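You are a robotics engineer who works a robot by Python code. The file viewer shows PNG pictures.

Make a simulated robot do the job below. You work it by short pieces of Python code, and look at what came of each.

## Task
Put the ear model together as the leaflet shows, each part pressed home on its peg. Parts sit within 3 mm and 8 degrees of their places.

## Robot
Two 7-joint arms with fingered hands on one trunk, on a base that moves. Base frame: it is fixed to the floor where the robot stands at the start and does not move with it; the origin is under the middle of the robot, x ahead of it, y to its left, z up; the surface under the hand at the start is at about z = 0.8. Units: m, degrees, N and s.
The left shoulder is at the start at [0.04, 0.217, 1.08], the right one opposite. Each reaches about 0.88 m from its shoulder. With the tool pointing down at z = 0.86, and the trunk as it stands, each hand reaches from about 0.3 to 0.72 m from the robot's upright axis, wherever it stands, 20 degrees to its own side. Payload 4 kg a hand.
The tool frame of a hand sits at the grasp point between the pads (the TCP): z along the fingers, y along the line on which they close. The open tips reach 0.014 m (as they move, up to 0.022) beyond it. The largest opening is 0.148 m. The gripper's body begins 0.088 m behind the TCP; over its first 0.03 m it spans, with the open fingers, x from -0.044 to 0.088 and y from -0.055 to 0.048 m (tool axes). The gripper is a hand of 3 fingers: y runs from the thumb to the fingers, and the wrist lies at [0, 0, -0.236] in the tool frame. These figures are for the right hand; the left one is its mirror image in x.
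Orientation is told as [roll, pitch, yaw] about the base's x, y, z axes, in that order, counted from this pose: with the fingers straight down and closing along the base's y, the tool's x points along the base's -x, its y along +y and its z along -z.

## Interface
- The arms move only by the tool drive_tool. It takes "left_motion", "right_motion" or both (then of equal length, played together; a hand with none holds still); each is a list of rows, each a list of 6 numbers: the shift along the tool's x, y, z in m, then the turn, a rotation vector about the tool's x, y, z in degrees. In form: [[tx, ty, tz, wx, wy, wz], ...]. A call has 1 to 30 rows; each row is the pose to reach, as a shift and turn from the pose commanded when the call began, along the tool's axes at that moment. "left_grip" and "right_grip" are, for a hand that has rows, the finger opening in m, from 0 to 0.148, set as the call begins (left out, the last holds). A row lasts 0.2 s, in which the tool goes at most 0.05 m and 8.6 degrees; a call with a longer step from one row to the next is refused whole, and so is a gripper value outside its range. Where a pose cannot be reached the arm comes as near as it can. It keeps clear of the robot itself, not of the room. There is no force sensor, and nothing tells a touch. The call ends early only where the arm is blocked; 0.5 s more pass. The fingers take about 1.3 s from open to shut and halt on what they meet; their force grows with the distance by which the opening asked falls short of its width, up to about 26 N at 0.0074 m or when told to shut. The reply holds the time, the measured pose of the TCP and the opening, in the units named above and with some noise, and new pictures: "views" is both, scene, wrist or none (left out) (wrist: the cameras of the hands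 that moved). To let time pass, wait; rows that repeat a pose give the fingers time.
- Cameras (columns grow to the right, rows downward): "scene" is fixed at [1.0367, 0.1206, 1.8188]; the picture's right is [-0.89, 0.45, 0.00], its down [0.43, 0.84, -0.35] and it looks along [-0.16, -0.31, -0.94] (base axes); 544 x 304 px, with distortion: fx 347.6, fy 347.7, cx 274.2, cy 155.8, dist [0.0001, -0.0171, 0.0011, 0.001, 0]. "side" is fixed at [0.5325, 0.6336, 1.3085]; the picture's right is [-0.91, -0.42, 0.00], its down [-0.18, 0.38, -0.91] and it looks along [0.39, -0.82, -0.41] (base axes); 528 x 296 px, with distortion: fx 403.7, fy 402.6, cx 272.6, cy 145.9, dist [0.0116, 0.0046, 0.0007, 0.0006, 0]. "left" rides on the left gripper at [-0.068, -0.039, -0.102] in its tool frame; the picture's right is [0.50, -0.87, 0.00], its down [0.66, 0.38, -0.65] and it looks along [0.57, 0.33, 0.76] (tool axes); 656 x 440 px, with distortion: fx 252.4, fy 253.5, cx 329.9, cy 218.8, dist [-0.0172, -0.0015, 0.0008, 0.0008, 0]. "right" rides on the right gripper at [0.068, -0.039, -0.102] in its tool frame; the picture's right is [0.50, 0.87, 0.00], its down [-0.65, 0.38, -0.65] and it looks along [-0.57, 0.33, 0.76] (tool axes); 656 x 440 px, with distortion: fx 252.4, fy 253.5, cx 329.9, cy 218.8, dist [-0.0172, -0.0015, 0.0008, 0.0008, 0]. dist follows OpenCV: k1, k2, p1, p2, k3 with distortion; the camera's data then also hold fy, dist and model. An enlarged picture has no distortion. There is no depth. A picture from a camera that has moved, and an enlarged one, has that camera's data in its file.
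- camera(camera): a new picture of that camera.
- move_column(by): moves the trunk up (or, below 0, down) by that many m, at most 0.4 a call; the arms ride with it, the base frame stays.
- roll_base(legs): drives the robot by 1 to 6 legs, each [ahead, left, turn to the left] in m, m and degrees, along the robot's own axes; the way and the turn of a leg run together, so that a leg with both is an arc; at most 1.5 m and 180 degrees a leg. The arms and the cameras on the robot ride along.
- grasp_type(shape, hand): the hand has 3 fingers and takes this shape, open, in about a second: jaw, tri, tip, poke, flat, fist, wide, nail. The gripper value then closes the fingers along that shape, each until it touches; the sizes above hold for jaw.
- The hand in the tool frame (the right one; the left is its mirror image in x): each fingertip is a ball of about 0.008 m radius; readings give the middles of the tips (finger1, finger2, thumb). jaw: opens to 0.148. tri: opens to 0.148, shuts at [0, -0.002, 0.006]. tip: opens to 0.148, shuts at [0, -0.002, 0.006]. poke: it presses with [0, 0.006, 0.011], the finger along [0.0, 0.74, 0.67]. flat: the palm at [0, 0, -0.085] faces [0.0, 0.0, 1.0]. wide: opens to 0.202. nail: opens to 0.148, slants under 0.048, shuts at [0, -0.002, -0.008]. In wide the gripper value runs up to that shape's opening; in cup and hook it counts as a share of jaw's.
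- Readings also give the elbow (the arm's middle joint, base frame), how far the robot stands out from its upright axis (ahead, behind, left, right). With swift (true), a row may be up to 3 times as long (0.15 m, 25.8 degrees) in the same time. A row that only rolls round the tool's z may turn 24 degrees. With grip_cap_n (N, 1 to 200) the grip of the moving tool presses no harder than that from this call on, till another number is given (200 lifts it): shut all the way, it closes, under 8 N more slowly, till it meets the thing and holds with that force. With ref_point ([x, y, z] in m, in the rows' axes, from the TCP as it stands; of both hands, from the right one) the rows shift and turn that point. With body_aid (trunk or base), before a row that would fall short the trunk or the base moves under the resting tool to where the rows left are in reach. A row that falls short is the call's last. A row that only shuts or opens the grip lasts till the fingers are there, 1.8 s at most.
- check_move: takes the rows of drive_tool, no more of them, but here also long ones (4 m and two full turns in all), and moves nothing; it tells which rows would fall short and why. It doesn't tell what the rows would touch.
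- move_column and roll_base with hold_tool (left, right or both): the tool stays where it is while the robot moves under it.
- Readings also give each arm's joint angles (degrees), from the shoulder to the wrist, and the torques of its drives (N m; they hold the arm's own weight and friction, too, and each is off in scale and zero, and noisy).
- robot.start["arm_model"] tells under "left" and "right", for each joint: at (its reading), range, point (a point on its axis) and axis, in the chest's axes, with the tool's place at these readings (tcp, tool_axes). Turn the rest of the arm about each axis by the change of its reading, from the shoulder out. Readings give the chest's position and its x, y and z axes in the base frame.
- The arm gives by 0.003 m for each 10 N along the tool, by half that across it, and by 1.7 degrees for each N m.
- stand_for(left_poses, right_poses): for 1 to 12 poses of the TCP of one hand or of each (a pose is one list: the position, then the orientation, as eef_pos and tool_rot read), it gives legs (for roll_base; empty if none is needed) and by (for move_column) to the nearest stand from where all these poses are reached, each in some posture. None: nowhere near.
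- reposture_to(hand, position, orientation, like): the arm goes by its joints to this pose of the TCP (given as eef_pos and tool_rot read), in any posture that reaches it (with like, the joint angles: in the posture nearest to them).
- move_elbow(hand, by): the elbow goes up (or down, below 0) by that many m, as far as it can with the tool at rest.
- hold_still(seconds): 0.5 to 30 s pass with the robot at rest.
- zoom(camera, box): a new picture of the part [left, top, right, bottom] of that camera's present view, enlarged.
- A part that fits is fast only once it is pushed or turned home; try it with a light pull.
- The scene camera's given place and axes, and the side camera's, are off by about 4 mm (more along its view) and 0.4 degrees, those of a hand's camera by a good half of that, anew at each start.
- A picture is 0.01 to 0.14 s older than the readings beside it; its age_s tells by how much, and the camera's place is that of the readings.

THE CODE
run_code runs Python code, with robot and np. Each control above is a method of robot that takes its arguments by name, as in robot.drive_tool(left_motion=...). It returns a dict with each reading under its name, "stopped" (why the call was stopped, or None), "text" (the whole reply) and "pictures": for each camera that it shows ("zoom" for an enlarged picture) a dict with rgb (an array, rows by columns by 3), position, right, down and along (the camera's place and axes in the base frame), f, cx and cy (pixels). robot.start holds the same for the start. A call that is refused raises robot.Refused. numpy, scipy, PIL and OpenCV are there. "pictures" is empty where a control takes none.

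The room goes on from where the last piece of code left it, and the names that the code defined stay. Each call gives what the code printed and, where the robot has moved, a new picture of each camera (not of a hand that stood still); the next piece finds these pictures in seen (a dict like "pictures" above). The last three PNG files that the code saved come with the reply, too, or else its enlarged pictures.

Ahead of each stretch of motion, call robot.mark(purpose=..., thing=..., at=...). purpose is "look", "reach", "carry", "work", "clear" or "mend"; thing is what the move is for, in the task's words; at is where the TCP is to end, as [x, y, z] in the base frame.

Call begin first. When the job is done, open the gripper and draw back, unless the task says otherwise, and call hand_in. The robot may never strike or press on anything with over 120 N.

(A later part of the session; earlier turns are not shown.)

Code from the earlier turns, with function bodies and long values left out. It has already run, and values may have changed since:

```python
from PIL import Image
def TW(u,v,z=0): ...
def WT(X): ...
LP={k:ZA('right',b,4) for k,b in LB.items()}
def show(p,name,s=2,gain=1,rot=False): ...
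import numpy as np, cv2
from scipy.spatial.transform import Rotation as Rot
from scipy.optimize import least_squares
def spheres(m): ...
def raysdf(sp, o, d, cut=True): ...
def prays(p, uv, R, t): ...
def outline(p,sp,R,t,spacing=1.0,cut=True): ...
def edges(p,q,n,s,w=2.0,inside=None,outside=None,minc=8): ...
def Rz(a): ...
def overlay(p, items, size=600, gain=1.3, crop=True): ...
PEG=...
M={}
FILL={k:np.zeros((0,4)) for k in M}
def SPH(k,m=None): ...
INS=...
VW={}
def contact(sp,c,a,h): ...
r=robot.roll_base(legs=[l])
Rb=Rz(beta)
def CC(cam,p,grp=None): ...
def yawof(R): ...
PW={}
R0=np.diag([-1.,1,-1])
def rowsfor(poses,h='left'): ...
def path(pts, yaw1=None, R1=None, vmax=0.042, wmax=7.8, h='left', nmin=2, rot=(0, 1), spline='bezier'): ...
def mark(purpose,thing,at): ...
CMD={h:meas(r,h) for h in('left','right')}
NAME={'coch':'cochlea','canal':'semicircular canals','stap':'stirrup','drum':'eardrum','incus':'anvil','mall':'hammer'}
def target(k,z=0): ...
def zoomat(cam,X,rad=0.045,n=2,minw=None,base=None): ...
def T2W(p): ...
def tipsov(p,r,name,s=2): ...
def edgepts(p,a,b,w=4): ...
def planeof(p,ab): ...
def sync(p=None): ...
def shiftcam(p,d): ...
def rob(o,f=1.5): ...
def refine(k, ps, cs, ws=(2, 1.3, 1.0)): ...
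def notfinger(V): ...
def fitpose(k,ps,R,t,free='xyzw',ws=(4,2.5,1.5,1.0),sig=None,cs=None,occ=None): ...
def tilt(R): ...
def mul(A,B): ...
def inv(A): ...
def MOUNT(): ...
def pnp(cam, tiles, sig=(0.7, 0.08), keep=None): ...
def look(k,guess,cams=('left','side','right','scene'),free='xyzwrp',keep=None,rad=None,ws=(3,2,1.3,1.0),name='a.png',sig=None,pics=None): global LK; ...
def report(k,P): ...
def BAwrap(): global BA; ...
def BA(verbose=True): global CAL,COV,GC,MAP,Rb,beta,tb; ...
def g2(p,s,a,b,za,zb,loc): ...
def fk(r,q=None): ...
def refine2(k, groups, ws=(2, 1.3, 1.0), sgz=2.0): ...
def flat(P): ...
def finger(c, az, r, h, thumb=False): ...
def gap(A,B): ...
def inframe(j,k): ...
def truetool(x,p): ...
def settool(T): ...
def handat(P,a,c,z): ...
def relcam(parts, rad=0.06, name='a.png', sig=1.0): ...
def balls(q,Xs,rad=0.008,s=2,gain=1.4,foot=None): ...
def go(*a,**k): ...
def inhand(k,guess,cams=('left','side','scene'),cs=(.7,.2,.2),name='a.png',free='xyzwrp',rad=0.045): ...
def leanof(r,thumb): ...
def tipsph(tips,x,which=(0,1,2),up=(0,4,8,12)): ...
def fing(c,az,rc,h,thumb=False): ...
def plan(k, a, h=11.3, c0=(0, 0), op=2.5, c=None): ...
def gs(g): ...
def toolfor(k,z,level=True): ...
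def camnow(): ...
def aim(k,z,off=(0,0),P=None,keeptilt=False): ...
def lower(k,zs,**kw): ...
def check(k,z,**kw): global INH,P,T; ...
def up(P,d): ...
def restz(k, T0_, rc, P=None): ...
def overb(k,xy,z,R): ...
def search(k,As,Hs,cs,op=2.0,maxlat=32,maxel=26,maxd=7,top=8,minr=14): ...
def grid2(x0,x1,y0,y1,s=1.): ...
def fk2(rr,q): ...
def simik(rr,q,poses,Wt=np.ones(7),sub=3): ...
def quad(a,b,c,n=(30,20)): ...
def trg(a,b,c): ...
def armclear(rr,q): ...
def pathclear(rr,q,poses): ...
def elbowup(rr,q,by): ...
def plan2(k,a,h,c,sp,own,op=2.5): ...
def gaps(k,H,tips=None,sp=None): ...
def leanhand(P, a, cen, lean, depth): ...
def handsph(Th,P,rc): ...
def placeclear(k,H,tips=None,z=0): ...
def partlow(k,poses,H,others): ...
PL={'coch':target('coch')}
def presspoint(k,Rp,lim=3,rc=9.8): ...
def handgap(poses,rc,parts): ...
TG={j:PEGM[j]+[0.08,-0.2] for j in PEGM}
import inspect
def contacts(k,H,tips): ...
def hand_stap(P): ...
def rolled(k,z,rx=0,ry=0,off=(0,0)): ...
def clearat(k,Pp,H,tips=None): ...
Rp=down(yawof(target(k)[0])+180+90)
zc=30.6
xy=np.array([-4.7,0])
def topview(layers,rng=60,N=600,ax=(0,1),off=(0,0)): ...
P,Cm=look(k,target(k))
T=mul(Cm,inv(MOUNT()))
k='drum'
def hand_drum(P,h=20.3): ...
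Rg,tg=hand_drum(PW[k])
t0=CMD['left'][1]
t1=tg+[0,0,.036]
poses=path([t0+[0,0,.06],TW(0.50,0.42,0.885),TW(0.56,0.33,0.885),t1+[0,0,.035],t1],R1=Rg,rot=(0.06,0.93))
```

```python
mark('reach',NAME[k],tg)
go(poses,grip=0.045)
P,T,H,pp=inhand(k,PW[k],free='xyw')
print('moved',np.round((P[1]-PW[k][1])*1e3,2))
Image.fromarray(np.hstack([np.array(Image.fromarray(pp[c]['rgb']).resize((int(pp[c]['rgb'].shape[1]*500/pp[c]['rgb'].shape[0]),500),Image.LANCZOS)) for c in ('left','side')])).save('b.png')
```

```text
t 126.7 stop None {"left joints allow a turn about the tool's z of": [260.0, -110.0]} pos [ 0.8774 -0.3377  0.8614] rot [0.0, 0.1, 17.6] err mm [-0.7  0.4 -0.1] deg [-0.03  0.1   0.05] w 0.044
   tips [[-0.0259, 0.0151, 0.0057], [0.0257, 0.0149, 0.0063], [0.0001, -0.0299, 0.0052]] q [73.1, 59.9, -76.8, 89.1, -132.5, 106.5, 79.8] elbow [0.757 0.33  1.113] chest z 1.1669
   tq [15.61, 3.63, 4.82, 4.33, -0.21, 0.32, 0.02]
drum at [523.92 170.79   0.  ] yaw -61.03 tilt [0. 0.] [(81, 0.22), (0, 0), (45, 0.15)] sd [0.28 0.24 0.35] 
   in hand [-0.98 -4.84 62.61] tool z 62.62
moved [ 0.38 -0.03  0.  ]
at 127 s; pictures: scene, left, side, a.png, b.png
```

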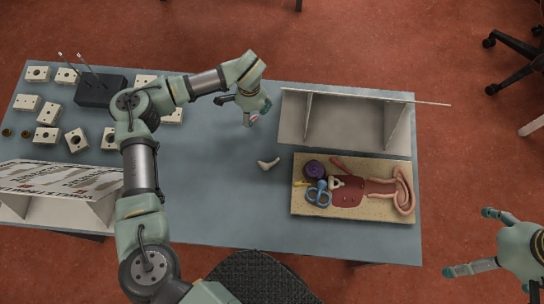

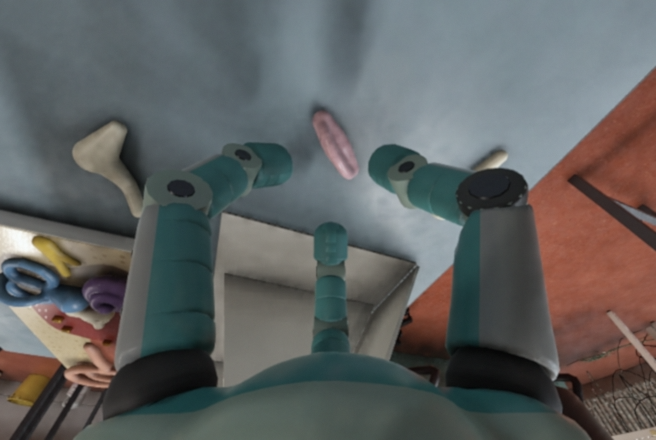

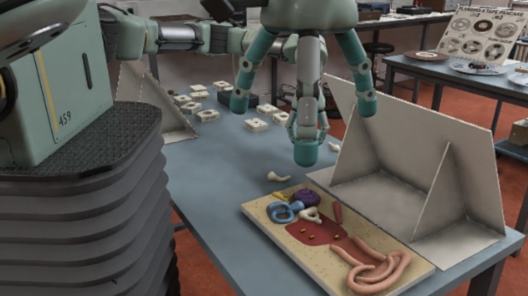

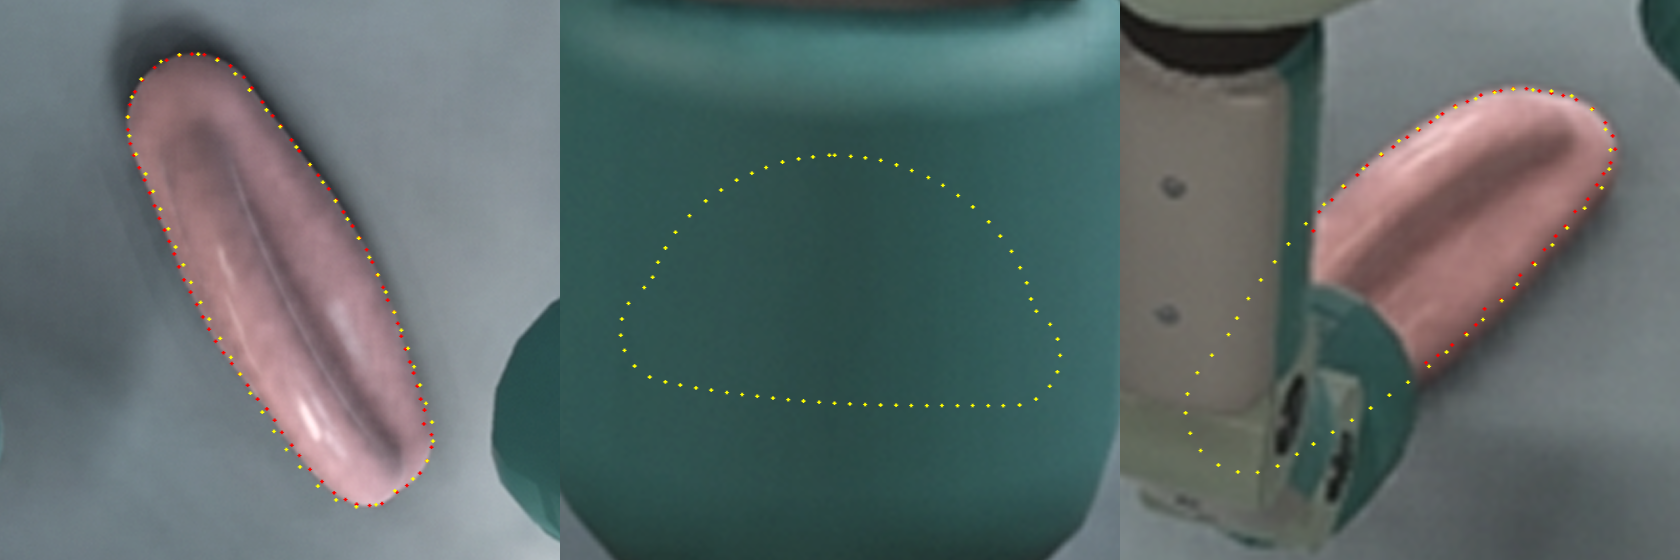

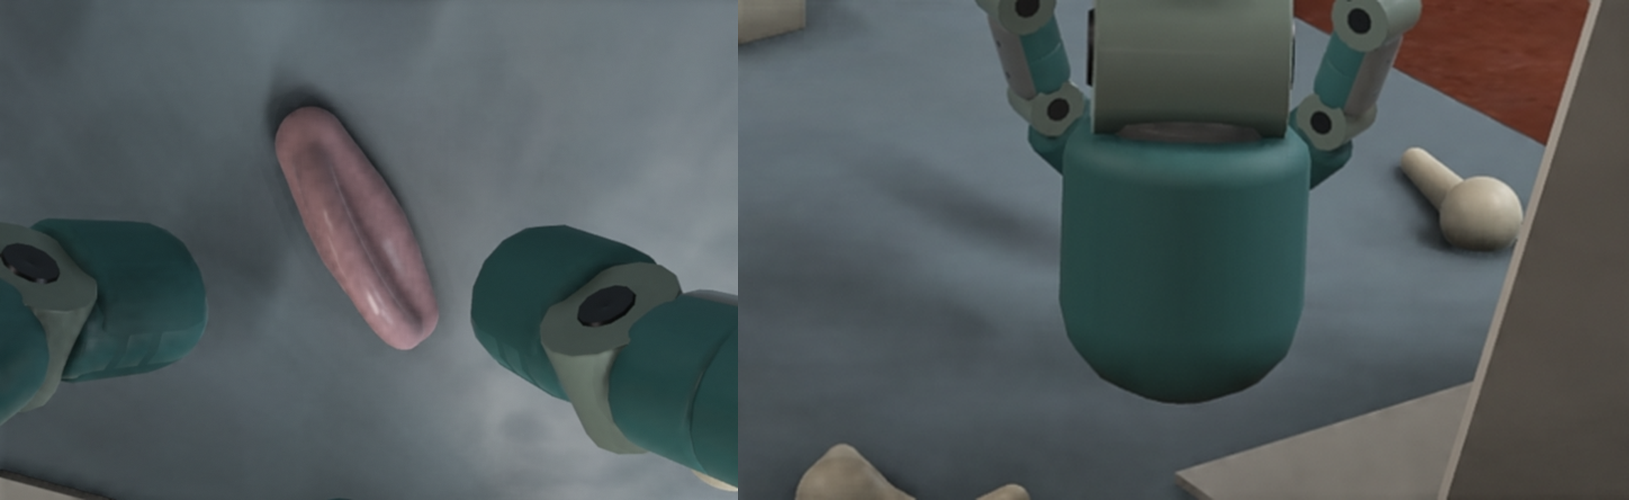

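```python
def desc(x,d=0):
    if isinstance(x,dict):
        if 'rgb' in x: return 'pic%s'%(x['rgb'].shape[:2],)
        return {a:desc(b,d+1) for a,b in list(x.items())[:8]} if d<2 else 'dict'
    if isinstance(x,np.ndarray): return 'arr%s'%(x.shape,)
    if isinstance(x,(list,tuple)): return [desc(b,d+1) for b in x[:6]] if d<2 else 'list%d'%len(x)
    return type(x).__name__
for n in['lfp','LP','LB','LK','PV','pv','VW','V1','V2','A1','A2','A3','B1','f1','f2','f3','f4','f5','f6','f7','EXTRA','big','FILL','XL','ps','ps2','psB','AM']:
    print(n,desc(globals()[n]))
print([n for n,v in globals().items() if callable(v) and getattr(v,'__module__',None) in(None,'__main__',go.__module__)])
```

```text
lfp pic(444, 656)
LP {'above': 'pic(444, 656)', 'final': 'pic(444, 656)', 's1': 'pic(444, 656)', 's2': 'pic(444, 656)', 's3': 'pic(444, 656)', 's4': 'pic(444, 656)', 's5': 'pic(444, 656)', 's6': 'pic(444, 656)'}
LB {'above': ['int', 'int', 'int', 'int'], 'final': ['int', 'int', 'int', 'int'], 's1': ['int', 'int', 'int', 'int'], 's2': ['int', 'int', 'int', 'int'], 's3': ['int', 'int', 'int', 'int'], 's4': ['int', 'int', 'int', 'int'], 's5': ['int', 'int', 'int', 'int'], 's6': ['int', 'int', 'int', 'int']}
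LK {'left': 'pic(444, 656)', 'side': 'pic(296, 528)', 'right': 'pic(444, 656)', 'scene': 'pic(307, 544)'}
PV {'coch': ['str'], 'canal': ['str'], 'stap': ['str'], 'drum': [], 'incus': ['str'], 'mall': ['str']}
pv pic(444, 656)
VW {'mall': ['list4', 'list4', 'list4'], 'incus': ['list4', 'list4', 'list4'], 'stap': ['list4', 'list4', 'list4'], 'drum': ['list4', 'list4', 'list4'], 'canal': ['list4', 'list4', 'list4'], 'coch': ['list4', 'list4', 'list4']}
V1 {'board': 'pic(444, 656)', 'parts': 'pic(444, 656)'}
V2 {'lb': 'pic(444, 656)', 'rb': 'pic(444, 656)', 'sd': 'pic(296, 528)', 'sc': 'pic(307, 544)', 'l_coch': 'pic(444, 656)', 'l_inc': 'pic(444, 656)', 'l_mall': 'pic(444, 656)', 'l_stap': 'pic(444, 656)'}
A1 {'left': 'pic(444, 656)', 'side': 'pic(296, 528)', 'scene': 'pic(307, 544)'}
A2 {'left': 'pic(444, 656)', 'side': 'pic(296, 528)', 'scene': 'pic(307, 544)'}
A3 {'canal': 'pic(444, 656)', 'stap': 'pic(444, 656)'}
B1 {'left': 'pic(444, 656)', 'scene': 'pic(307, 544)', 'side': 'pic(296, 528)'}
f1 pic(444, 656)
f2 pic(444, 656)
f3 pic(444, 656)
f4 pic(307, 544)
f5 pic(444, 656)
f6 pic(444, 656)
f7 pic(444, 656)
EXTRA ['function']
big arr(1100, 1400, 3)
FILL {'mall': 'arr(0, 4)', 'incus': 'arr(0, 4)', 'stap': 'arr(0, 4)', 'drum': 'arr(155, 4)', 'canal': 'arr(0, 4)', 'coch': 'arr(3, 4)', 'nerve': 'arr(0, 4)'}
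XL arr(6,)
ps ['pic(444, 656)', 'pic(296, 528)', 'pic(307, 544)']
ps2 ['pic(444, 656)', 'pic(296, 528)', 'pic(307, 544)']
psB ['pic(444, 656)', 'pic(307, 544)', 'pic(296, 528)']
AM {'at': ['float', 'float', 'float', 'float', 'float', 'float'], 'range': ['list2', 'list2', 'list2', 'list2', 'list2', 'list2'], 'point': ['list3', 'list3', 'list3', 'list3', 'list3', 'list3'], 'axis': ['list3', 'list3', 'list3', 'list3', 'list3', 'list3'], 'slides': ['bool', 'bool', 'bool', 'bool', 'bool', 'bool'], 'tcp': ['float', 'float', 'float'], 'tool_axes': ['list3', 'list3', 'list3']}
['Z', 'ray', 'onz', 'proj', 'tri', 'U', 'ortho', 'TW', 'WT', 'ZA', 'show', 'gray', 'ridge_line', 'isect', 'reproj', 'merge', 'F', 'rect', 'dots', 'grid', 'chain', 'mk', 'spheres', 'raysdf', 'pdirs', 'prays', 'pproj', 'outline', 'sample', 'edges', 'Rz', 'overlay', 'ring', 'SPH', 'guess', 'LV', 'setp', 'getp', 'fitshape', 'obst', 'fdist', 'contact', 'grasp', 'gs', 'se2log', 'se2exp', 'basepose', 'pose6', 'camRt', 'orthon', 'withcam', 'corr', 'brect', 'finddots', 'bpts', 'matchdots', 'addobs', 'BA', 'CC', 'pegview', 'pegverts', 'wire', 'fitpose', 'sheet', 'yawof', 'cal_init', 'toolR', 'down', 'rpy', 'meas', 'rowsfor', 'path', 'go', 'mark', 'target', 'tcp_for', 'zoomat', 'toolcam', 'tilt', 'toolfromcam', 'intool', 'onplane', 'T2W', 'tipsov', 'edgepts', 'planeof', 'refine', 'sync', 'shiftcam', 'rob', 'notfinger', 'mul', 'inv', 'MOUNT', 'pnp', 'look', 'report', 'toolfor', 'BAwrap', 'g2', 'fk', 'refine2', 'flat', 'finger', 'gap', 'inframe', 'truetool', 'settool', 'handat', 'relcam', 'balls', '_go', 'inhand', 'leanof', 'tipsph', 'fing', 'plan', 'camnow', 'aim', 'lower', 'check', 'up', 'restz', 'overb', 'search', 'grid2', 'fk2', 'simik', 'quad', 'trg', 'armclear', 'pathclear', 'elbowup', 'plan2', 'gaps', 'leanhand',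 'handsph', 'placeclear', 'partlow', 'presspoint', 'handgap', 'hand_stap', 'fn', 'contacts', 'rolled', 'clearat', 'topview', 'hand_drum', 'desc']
at 127 s; pictures: none, as the robot has not moved
```

```python
print(list(LP))
Image.fromarray(np.vstack([np.hstack([LP[n]['rgb'] for n in('above','final','s4')]),np.hstack([LP[n]['rgb'] for n in('s3','s5','s6')])])).save('a.png')
pz=zoomat('left',P[1]+[0,0,.012],0.028,4)
im=pz['rgb'].astype('f4');lo,hi=np.percentile(im,1),np.percentile(im,99.8)
show(np.clip((im-lo)/(hi-lo)*255,0,255),'b.png',2)
```

```text
['above', 'final', 's1', 's2', 's3', 's4', 's5', 's6', 's7', 'above2', 'final2', 's2b', 's3b', 's6b', 's7b', 'all']
at 127 s; pictures: a.png, b.png
```

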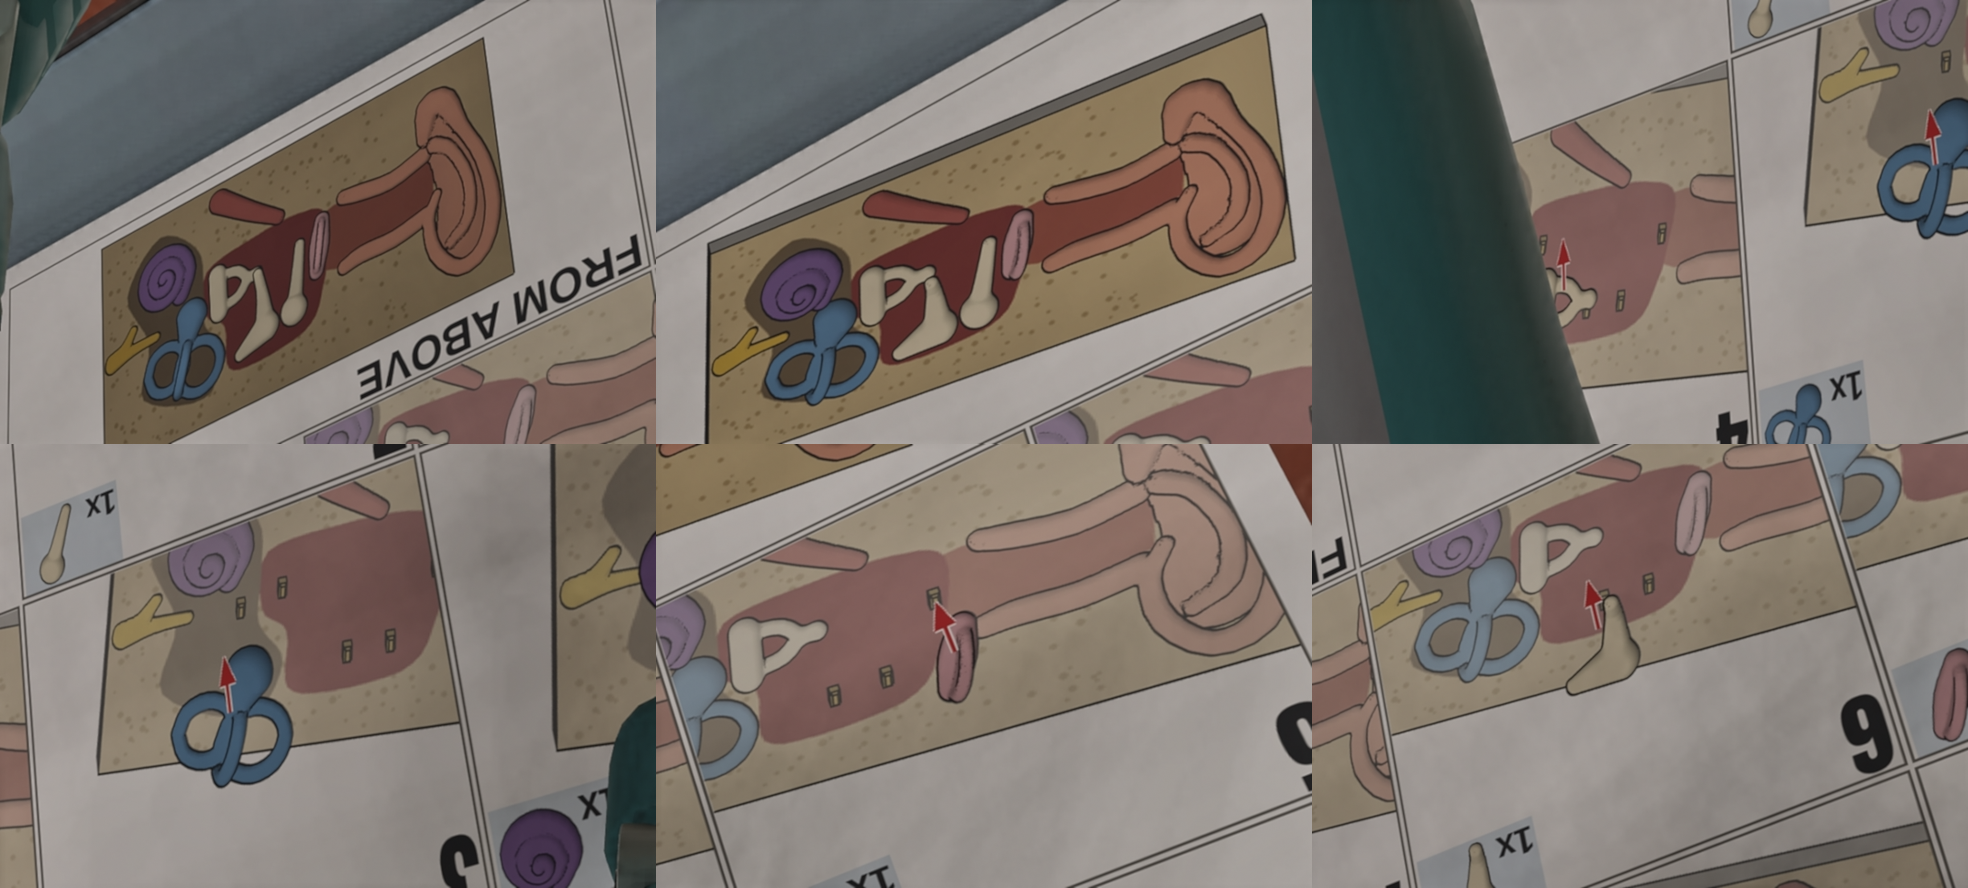

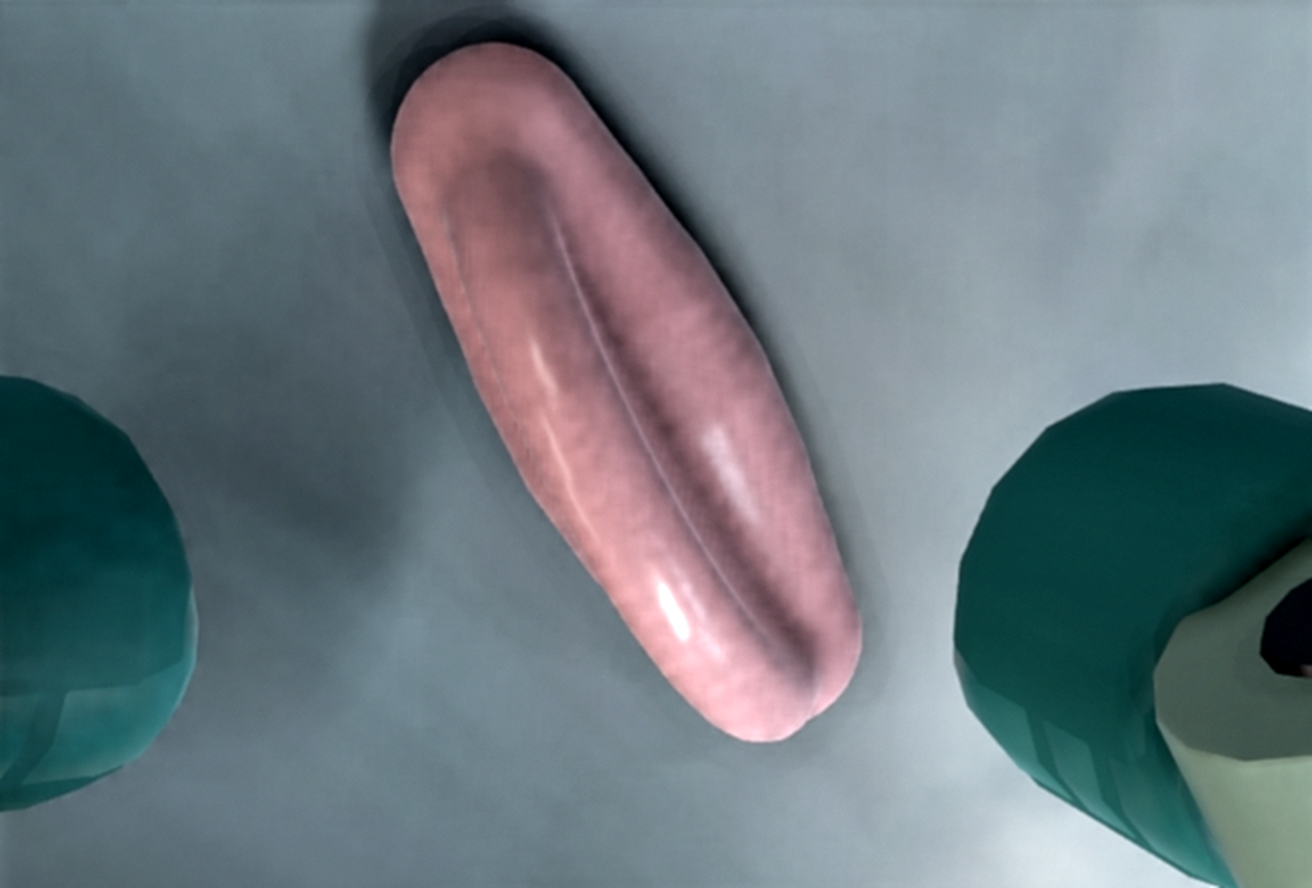

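```python
print([[type(y).__name__ if not isinstance(y,dict) else list(y) for y in v] for v in VW['drum']])
Image.fromarray(np.vstack([np.hstack([LP[n]['rgb'] for n in('above2','final2','s7')]),np.hstack([LP[n]['rgb'] for n in('s6b','s7b','all')])])).save('a.png')
```

```text
[[['ortho', 'rgb', 'x0', 'y1', 'res', 'peg'], 'ndarray', 'ndarray', 'str'], [['position', 'right', 'down', 'along', 'f', 'cx', 'cy', 'age_s', 'rgb', 'all'], 'ndarray', 'ndarray', 'str'], [['position', 'right', 'down', 'along', 'f', 'cx', 'cy', 'age_s', 'rgb', 'all'], 'ndarray', 'ndarray', 'str']]
at 127 s; pictures: a.png
```

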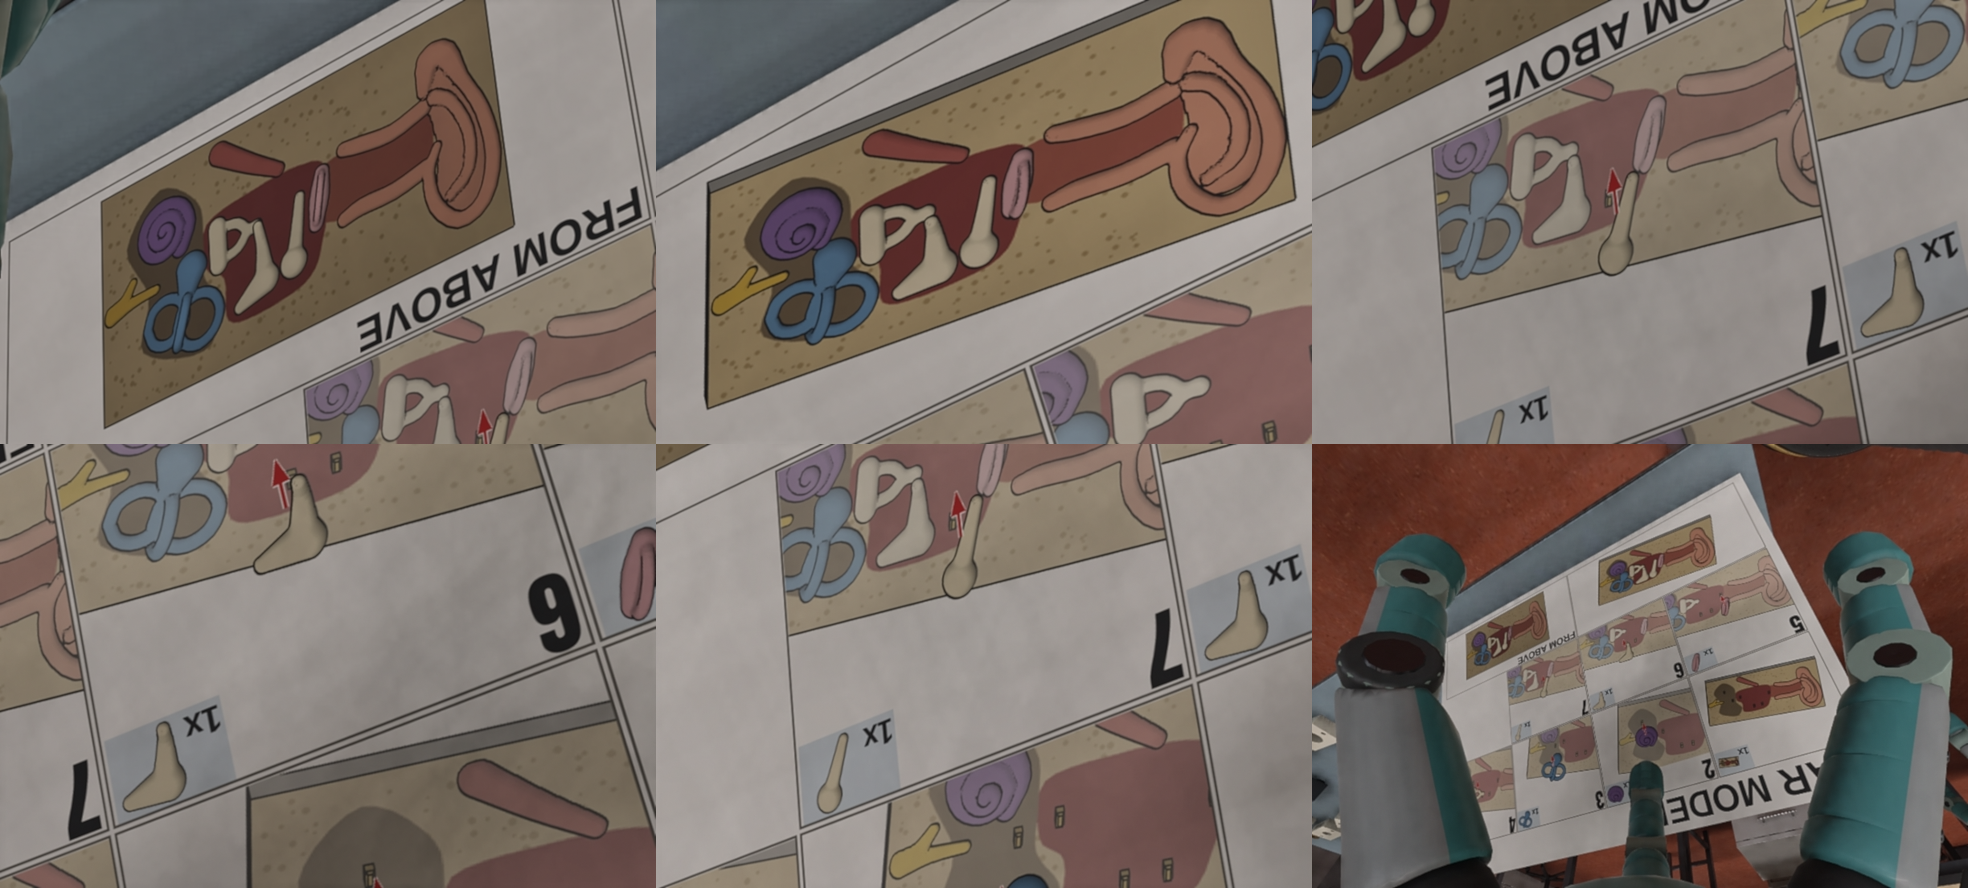

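```python
o=VW['drum'][0][0];print({a:(b if a!='rgb' else b.shape) for a,b in o.items()},VW['drum'][0][1:],VW['drum'][1][1:])
cx=(PEG['drum'][0]-o['x0'])/o['res'];cy=(o['y1']-PEG['drum'][1])/o['res'];print(cx,cy)
import cv2
def crop(im,cx,cy,w,h,s):
    Mx=np.array([[s,0,w*s/2-cx*s],[0,s,h*s/2-cy*s]]);return cv2.warpAffine(im,Mx,(int(w*s),int(h*s)),flags=cv2.INTER_CUBIC)
c=crop(o['rgb'].astype('u1'),cx,cy,140,240,3.5);c=np.clip(c*1.6,0,255).astype('u1')
c2=crop(LP['final']['rgb'],362,245,56,96,8.75);c3=crop(LP['s5']['rgb'],302,212,70,120,7)
Image.fromarray(np.hstack([c,c[::-1,::-1],np.clip(c2*1.5,0,255).astype('u1')[::-1,::-1],np.clip(c3*1.4,0,255).astype('u1')[::-1,::-1]])).save('a.png')
```

```text
{'ortho': True, 'rgb': (1100, 1400, 3), 'x0': 135, 'y1': 175, 'res': 0.14, 'peg': (154.1, 94.9)} [array([[1., 0., 0.],
       [0., 1., 0.],
       [0., 0., 1.]]), array([0., 0., 0.]), ''] [array([[ 0.5029,  0.8643,  0.    ],
       [-0.8643,  0.5029,  0.    ],
       [ 0.    ,  0.    ,  1.    ]]), array([ 0.8744, -0.3545,  0.8   ]), 'xyw']
136.4285714285714 572.142857142857
at 127 s; pictures: a.png
```

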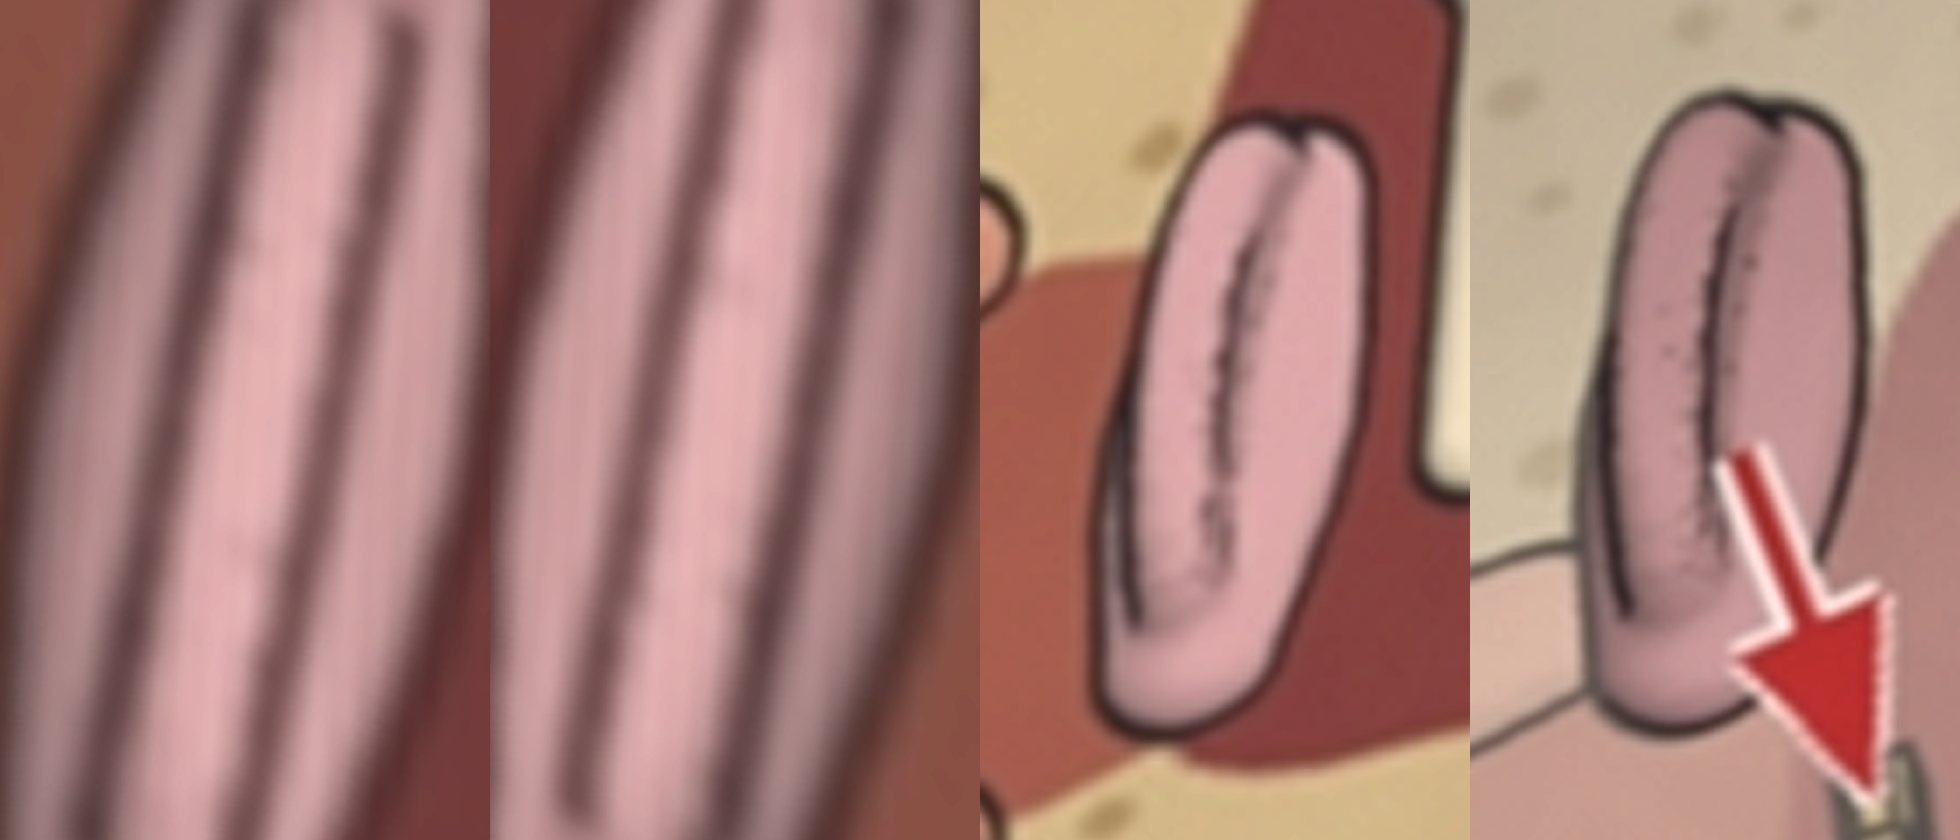

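```python
import copy
Mold=copy.deepcopy(M['drum']);Fold=FILL['drum'].copy()
axd=np.array([np.cos(np.radians(78)),np.sin(np.radians(78))])
def symm(x):
    b=[(x[0],x[1],x[2]),(x[0]/2,x[3],x[4]),(0,x[5],x[6])];b=b+[(-s_,z_,r_) for s_,z_,r_ in b[1::-1]]
    a_=[(x[7]*np.cos(t),7+x[8]*np.sin(t),x[9]) for t in np.radians(np.arange(0,181,30))]
    return [dict(Mold[0],c=np.array([(*(s_*axd),z_,r_) for s_,z_,r_ in b])),dict(Mold[1],c=np.array([(*(s_*axd),z_,r_) for s_,z_,r_ in a_]))]
x0=np.array([19.7,4.9,6.1,5.3,7.7,5.8,8.57,19.5,19,3.25])
Fs=Fold.copy();s_=Fs[:,:2]@axd;Fs[:,:2]=s_[:,None]*axd;FILL['drum']=Fs
qL=CC('left',pz)
vws=[(qL,P),(VW['drum'][1][0],tuple(VW['drum'][1][1:3])),(VW['drum'][2][0],tuple(VW['drum'][2][1:3]))]
for n,nm in(('left','A1'),('left','B1')):pass
def sp_of(x): return np.vstack([spheres(symm(x)),Fs])
print(spheres(symm(x0)).shape,SPH('drum').shape)
z=np.r_[x0,np.zeros(9)]
def posev(i,z): R,t=vws[i][1];d=z[10+3*i:13+3*i];return Rz(d[2])@R,t+np.r_[d[:2],0]/1e3
for w in(2.5,1.5,1,1):
    S_=sp_of(z[:10]);E=[]
    for i,(q,_) in enumerate(vws):
        o_,n_,s_=outline(q,S_,*posev(i,z));E.append(edges(q,o_,n_,s_,w,INS['drum']))
    def res(z):
        S_=sp_of(z[:10]);return np.r_[np.concatenate([rob(raysdf(S_,*prays(vws[i][0],E[i],*posev(i,z)))/(0.1,0.2,0.2)[i],max(1,w))/2 for i in range(3)]),(z[:10]-x0)/1.0]
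    z=least_squares(res,z).x
    print(np.round(z,2),[(len(E[i]),round(float(np.std(raysdf(sp_of(z[:10]),*prays(vws[i][0],E[i],*posev(i,z))))),2)) for i in range(3)])
Image.fromarray(np.hstack([overlay(vws[i][0],[(E[i],(255,0,0)),(outline(vws[i][0],sp_of(z[:10]),*posev(i,z),2)[0],(255,255,0))],600) for i in range(3)])).save('a.png')
```

```text
(82, 4) (237, 4)
[19.53  5.44  6.29  6.28  7.89  6.71  8.78 20.07 19.44  2.82 -0.59  1.02 -0.23 -0.05 -0.1  -1.01  0.4  -1.14 -0.05] [(78, 0.09), (81, 0.28), (100, 0.18)]
[19.44  5.25  6.37  5.9   7.92  6.29  8.8  19.85 19.    3.01 -0.68  1.06 -0.23 -0.17 -0.01 -1.55  0.57 -1.64 -0.29] [(75, 0.06), (81, 0.38), (99, 0.22)]
[19.43  5.1   6.39  5.65  7.93  6.04  8.82 19.78 18.83  3.06 -0.74  1.08 -0.21 -0.25  0.   -1.74  0.68 -1.88 -0.23] [(77, 0.05), (80, 0.45), (99, 0.19)]
[19.43  5.1   6.39  5.65  7.93  6.02  8.82 19.77 18.82  3.06 -0.75  1.08 -0.22 -0.24  0.   -1.74  0.67 -1.9  -0.38] [(77, 0.05), (79, 0.43), (97, 0.18)]
at 127 s; pictures: a.png
```

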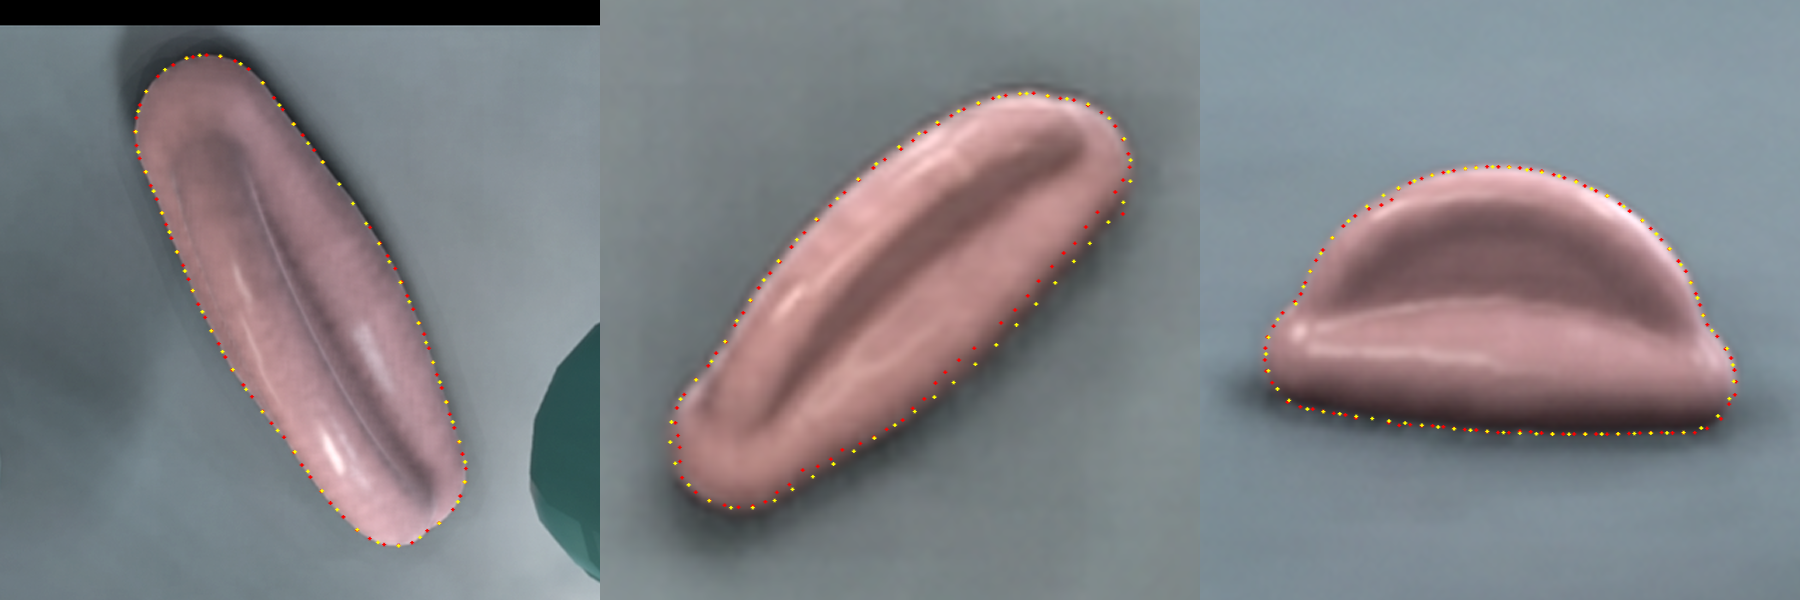

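```python
M['drum']=symm(z[:10]);print(SPH('drum').shape,np.round(SPH('drum')[:33:8],2))
P,T,H,pp=inhand(k,PW[k],cams=('left',),free='xyw')
PW[k]=P;settool(T)
def hand_drum(P,h=20.5): return leanhand(P,348,(*(-4.55*np.array([np.cos(np.radians(348)),np.sin(np.radians(348))])),h),0,0)
Rg,tg=hand_drum(P)
g_=plan(k,348,20.5,c=-4.55*np.array([np.cos(np.radians(348)),np.sin(np.radians(348))]));print(g_)
poses=path([tg+[0,0,.02],tg],R1=Rg,vmax=0.014,nmin=3);print(len(poses))
handgap(poses,0.5*28+10.9,{'drum':P,'mall':PW['mall']})
pathclear(r,r['left_joint angles'],poses)
```

```text
(237, 4) [[  4.04  19.01   5.1    6.39]
 [  2.02   9.5    5.65   7.93]
 [  0.     0.     6.02   8.82]
 [ -2.02  -9.5    5.65   7.93]
 [ -4.04 -19.01   5.1    6.39]]
drum at [522.7  171.35   0.  ] yaw -61.3 tilt [0. 0.] [(81, 0.04)] sd [0.73 0.7  0.23] 
   in hand [-0.51 -4.95 62.89] tool z 62.89
   cmd<- [-0.59  1.34  0.29] [-0.05  0.3  -0.04]
{'k': 'drum', 'a': 348, 'h': 20.5, 'c': array([-4.4506,  0.946 ]), 'r': [np.float64(15.508181979713992), np.float64(12.815129818368712), np.float64(12.815129818368693)], 'lat': [0, 59, -59], 'el': [0, 0, 0], 'cl': [28.5, 6.8, 10.8], 'cl2': [29.9, 3.3, 6.7]}
4
   hand gaps {'drum': 5.0, 'mall': 67.8}
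   clearance mm {'upper': 80, 'elbow': 121, 'fore': 43, 'wrist': 28, 'cam': 137, 'fingers': 34} end q [  69.   58.  -77.   86. -132.  102.   80.] elbow [0.75  0.329 1.095]
at 127 s; pictures: a.png
```

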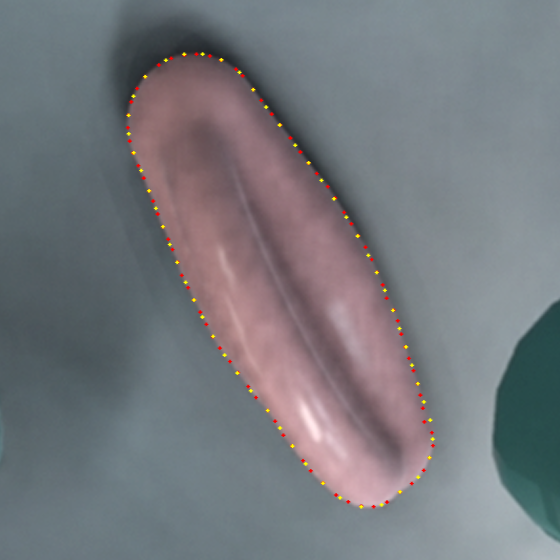

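```python
nd=np.array([np.cos(np.radians(348)),np.sin(np.radians(348))])
def hand_drum(P,h=20.5): return leanhand(P,348,(*(-4.4*nd),h),0,0)
Rg,tg=hand_drum(P)
poses=path([tg+[0,0,.02],tg],R1=Rg,vmax=0.014,nmin=3)
mark('reach',NAME[k],tg)
go(poses,grip=0.026)
P,T,H,pp=inhand(k,PW[k],cams=('left','scene'),cs=(.7,.3),free='xyw')
Rg,tg=hand_drum(P);e=(T[1]-tg)@P[0]*1e3
print('tool err across, along, z',np.round([e[:2]@nd,e[:2]@axd,e[2]],2),np.round(np.degrees(Rot.from_matrix(T[0]@Rg.T).as_rotvec()),2),'part moved',np.round((P[1]-PW[k][1])*1e3,2))
print(contacts(k,H,r['left_fingertips']))
```

```text
t 128.0 stop None {"left joints allow a turn about the tool's z of": [260.0, -110.0]} pos [ 0.8769 -0.3383  0.8264] rot [0.1, 0.1, 16.7] err mm [-1.  -1.1  0.7] deg [0.07 0.12 0.  ] w 0.0259
   tips [[-0.0177, 0.0098, 0.0064], [0.0169, 0.0097, 0.0048], [0.0003, -0.0211, 0.0059]] q [68.7, 58.7, -76.4, 86.8, -132.3, 101.7, 80.2] elbow [0.75  0.329 1.096] chest z 1.1669
   tq [14.87, 4.77, 4.84, 4.18, -0.15, 0.19, 0.0]
drum at [522.77 171.55   0.  ] yaw -61.28 tilt [0. 0.] [(71, 0.1), (15, 0.12)] sd [0.63 0.37 0.31] 
   in hand [-0.68 -3.37 26.78] tool z 26.79
tool err across, along, z [ 1.07 -0.6  -0.01] [0.03 0.18 0.01] part moved [0.16 0.13 0.  ]
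[{'d': np.float64(10.3), 'lat': -55, 'el': 8}, {'d': np.float64(10.5), 'lat': 49, 'el': 11}, {'d': np.float64(14.3), 'lat': 2, 'el': 40}]
at 128 s; pictures: scene, left, side, a.png
```

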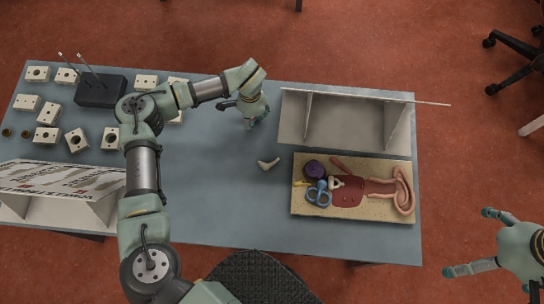

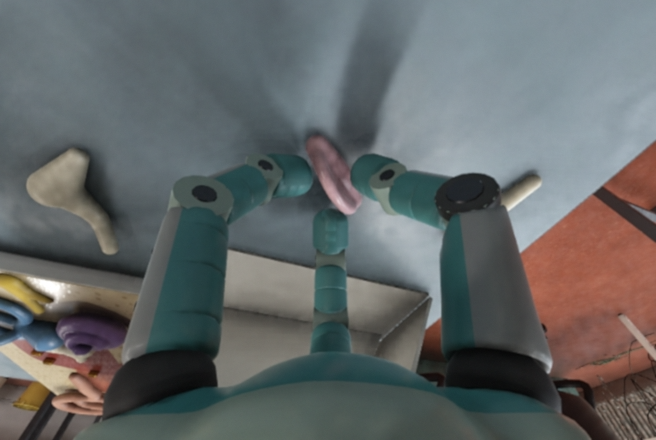

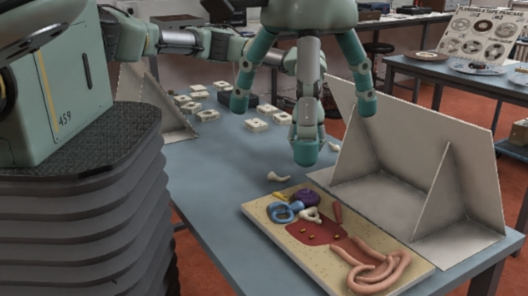

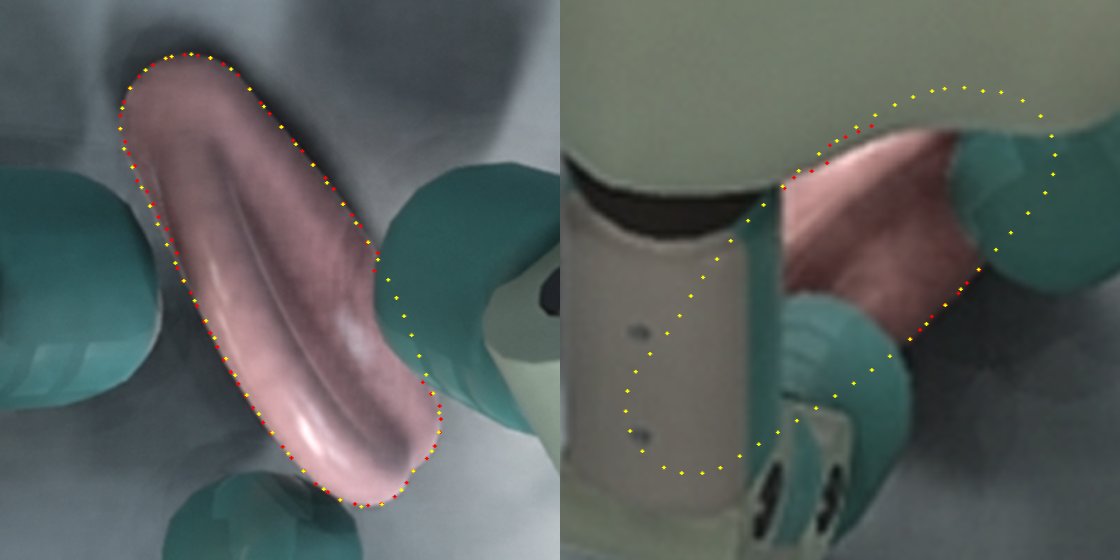

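```python
PW[k]=P;settool(T)
go([(Rg,tg),(Rg,tg)],grip=0.0,grip_cap_n=6)
P,T,INH,pp=inhand(k,P,cams=('left',),cs=(.7,))
print('part moved',np.round((P[1]-PW[k][1])*1e3,2),round(yawof(P[0])-yawof(PW[k][0]),2))
print(contacts(k,INH,r['left_fingertips']))
```

```text
cmd<- [-0.11 -1.07 -0.01] [0.03 0.18 0.03]
t 129.1 stop None {"left joints allow a turn about the tool's z of": [260.0, -110.0]} pos [ 0.8777 -0.3359  0.8261] rot [0.1, 0.1, 16.7] err mm [-0.3  1.1  0.4] deg [ 0.07  0.12 -0.02] w 0.005
   tips [[-0.0091, 0.0065, 0.008], [0.01, 0.0061, 0.006], [-0.0001, -0.0148, 0.0068]] q [68.6, 58.7, -76.4, 87.2, -132.4, 101.7, 80.5] elbow [0.75  0.329 1.096] chest z 1.1669
   tq [15.35, 5.07, 4.66, 3.94, -0.2, 0.21, -0.02]
drum at [522.09 171.87   0.28] yaw -60.02 tilt [-1.37 -1.41] [(60, 0.03)] sd [0.84 0.72 0.9  0.49 0.62 1.34] 
   in hand [ 0.1  -4.61 26.74] tool z 27.03
part moved [-0.4   0.63  0.28] 1.26
[{'d': np.float64(7.9), 'lat': -68, 'el': -18}, {'d': np.float64(7.4), 'lat': 61, 'el': -13}, {'d': np.float64(8.5), 'lat': -1, 'el': 53}]
at 129 s; pictures: scene, left, side, a.png
```

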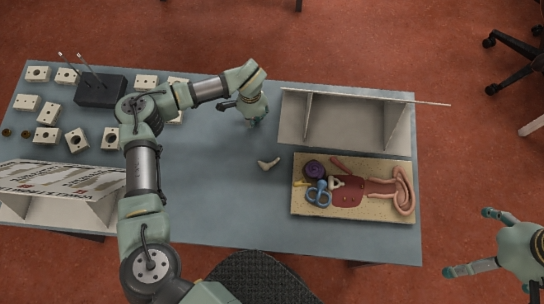

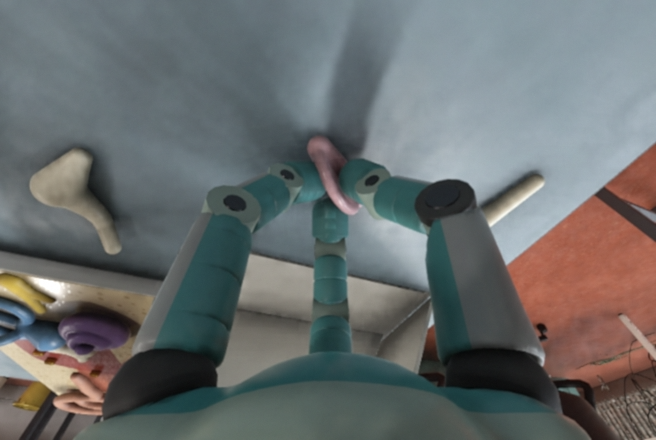

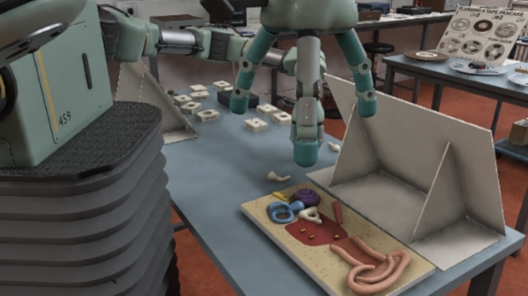

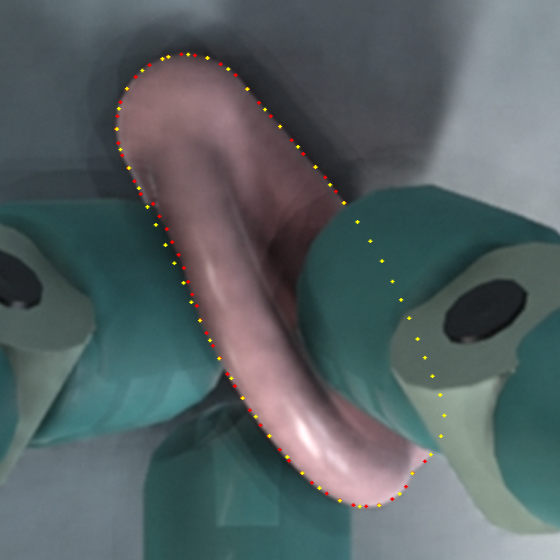

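```python
settool(T);Tpl=mul(target(k,12),inv(INH))
mark('carry',NAME[k],mul(target(k,0),inv(INH))[1])
H0=INH
go([up(CMD['left'],4),up(CMD['left'],12)])
P,T,INH,pp=inhand(k,mul(CMD['left'],H0),cams=('left','scene'),cs=(.7,.3))
print('change',np.round((INH[1]-H0[1])*1e3,2),np.round(np.degrees(Rot.from_matrix(INH[0]@H0[0].T).as_rotvec()),2))
print(contacts(k,INH,r['left_fingertips']))
```

```text
cmd<- [-0.28  0.88  0.23] [-0.03  0.18 -0.01]
t 130.1 stop None {"left joints allow a turn about the tool's z of": [260.0, -110.0]} pos [ 0.8793 -0.3359  0.8363] rot [0.0, 0.1, 16.7] err mm [ 1.6  0.3 -1.6] deg [ 0.   -0.08 -0.02] w 0.005
   tips [[-0.0059, 0.005, 0.0063], [0.0069, 0.0047, 0.0054], [0.0011, -0.0113, 0.0057]] q [70.0, 59.2, -76.5, 88.1, -132.4, 103.3, 80.1] elbow [0.755 0.333 1.1  ] chest z 1.1669
   tq [15.6, 4.29, 4.86, 3.84, -0.1, 0.32, -0.06]
drum at [521.29 172.04  11.73] yaw -61.81 tilt [-2.32 -1.16] [(59, 0.07), (8, 0.62)] sd [0.82 0.57 0.79 0.58 0.67 1.59] 
   in hand [ 0.65 -4.46 26.34] tool z 38.07
change [ 0.55  0.15 -0.41] [0.86 0.46 1.87]
[{'d': np.float64(6.5), 'lat': -63, 'el': -24}, {'d': np.float64(5.7), 'lat': 67, 'el': -22}, {'d': np.float64(6.3), 'lat': -4, 'el': 0}]
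at 130 s; pictures: scene, left, side, a.png
```

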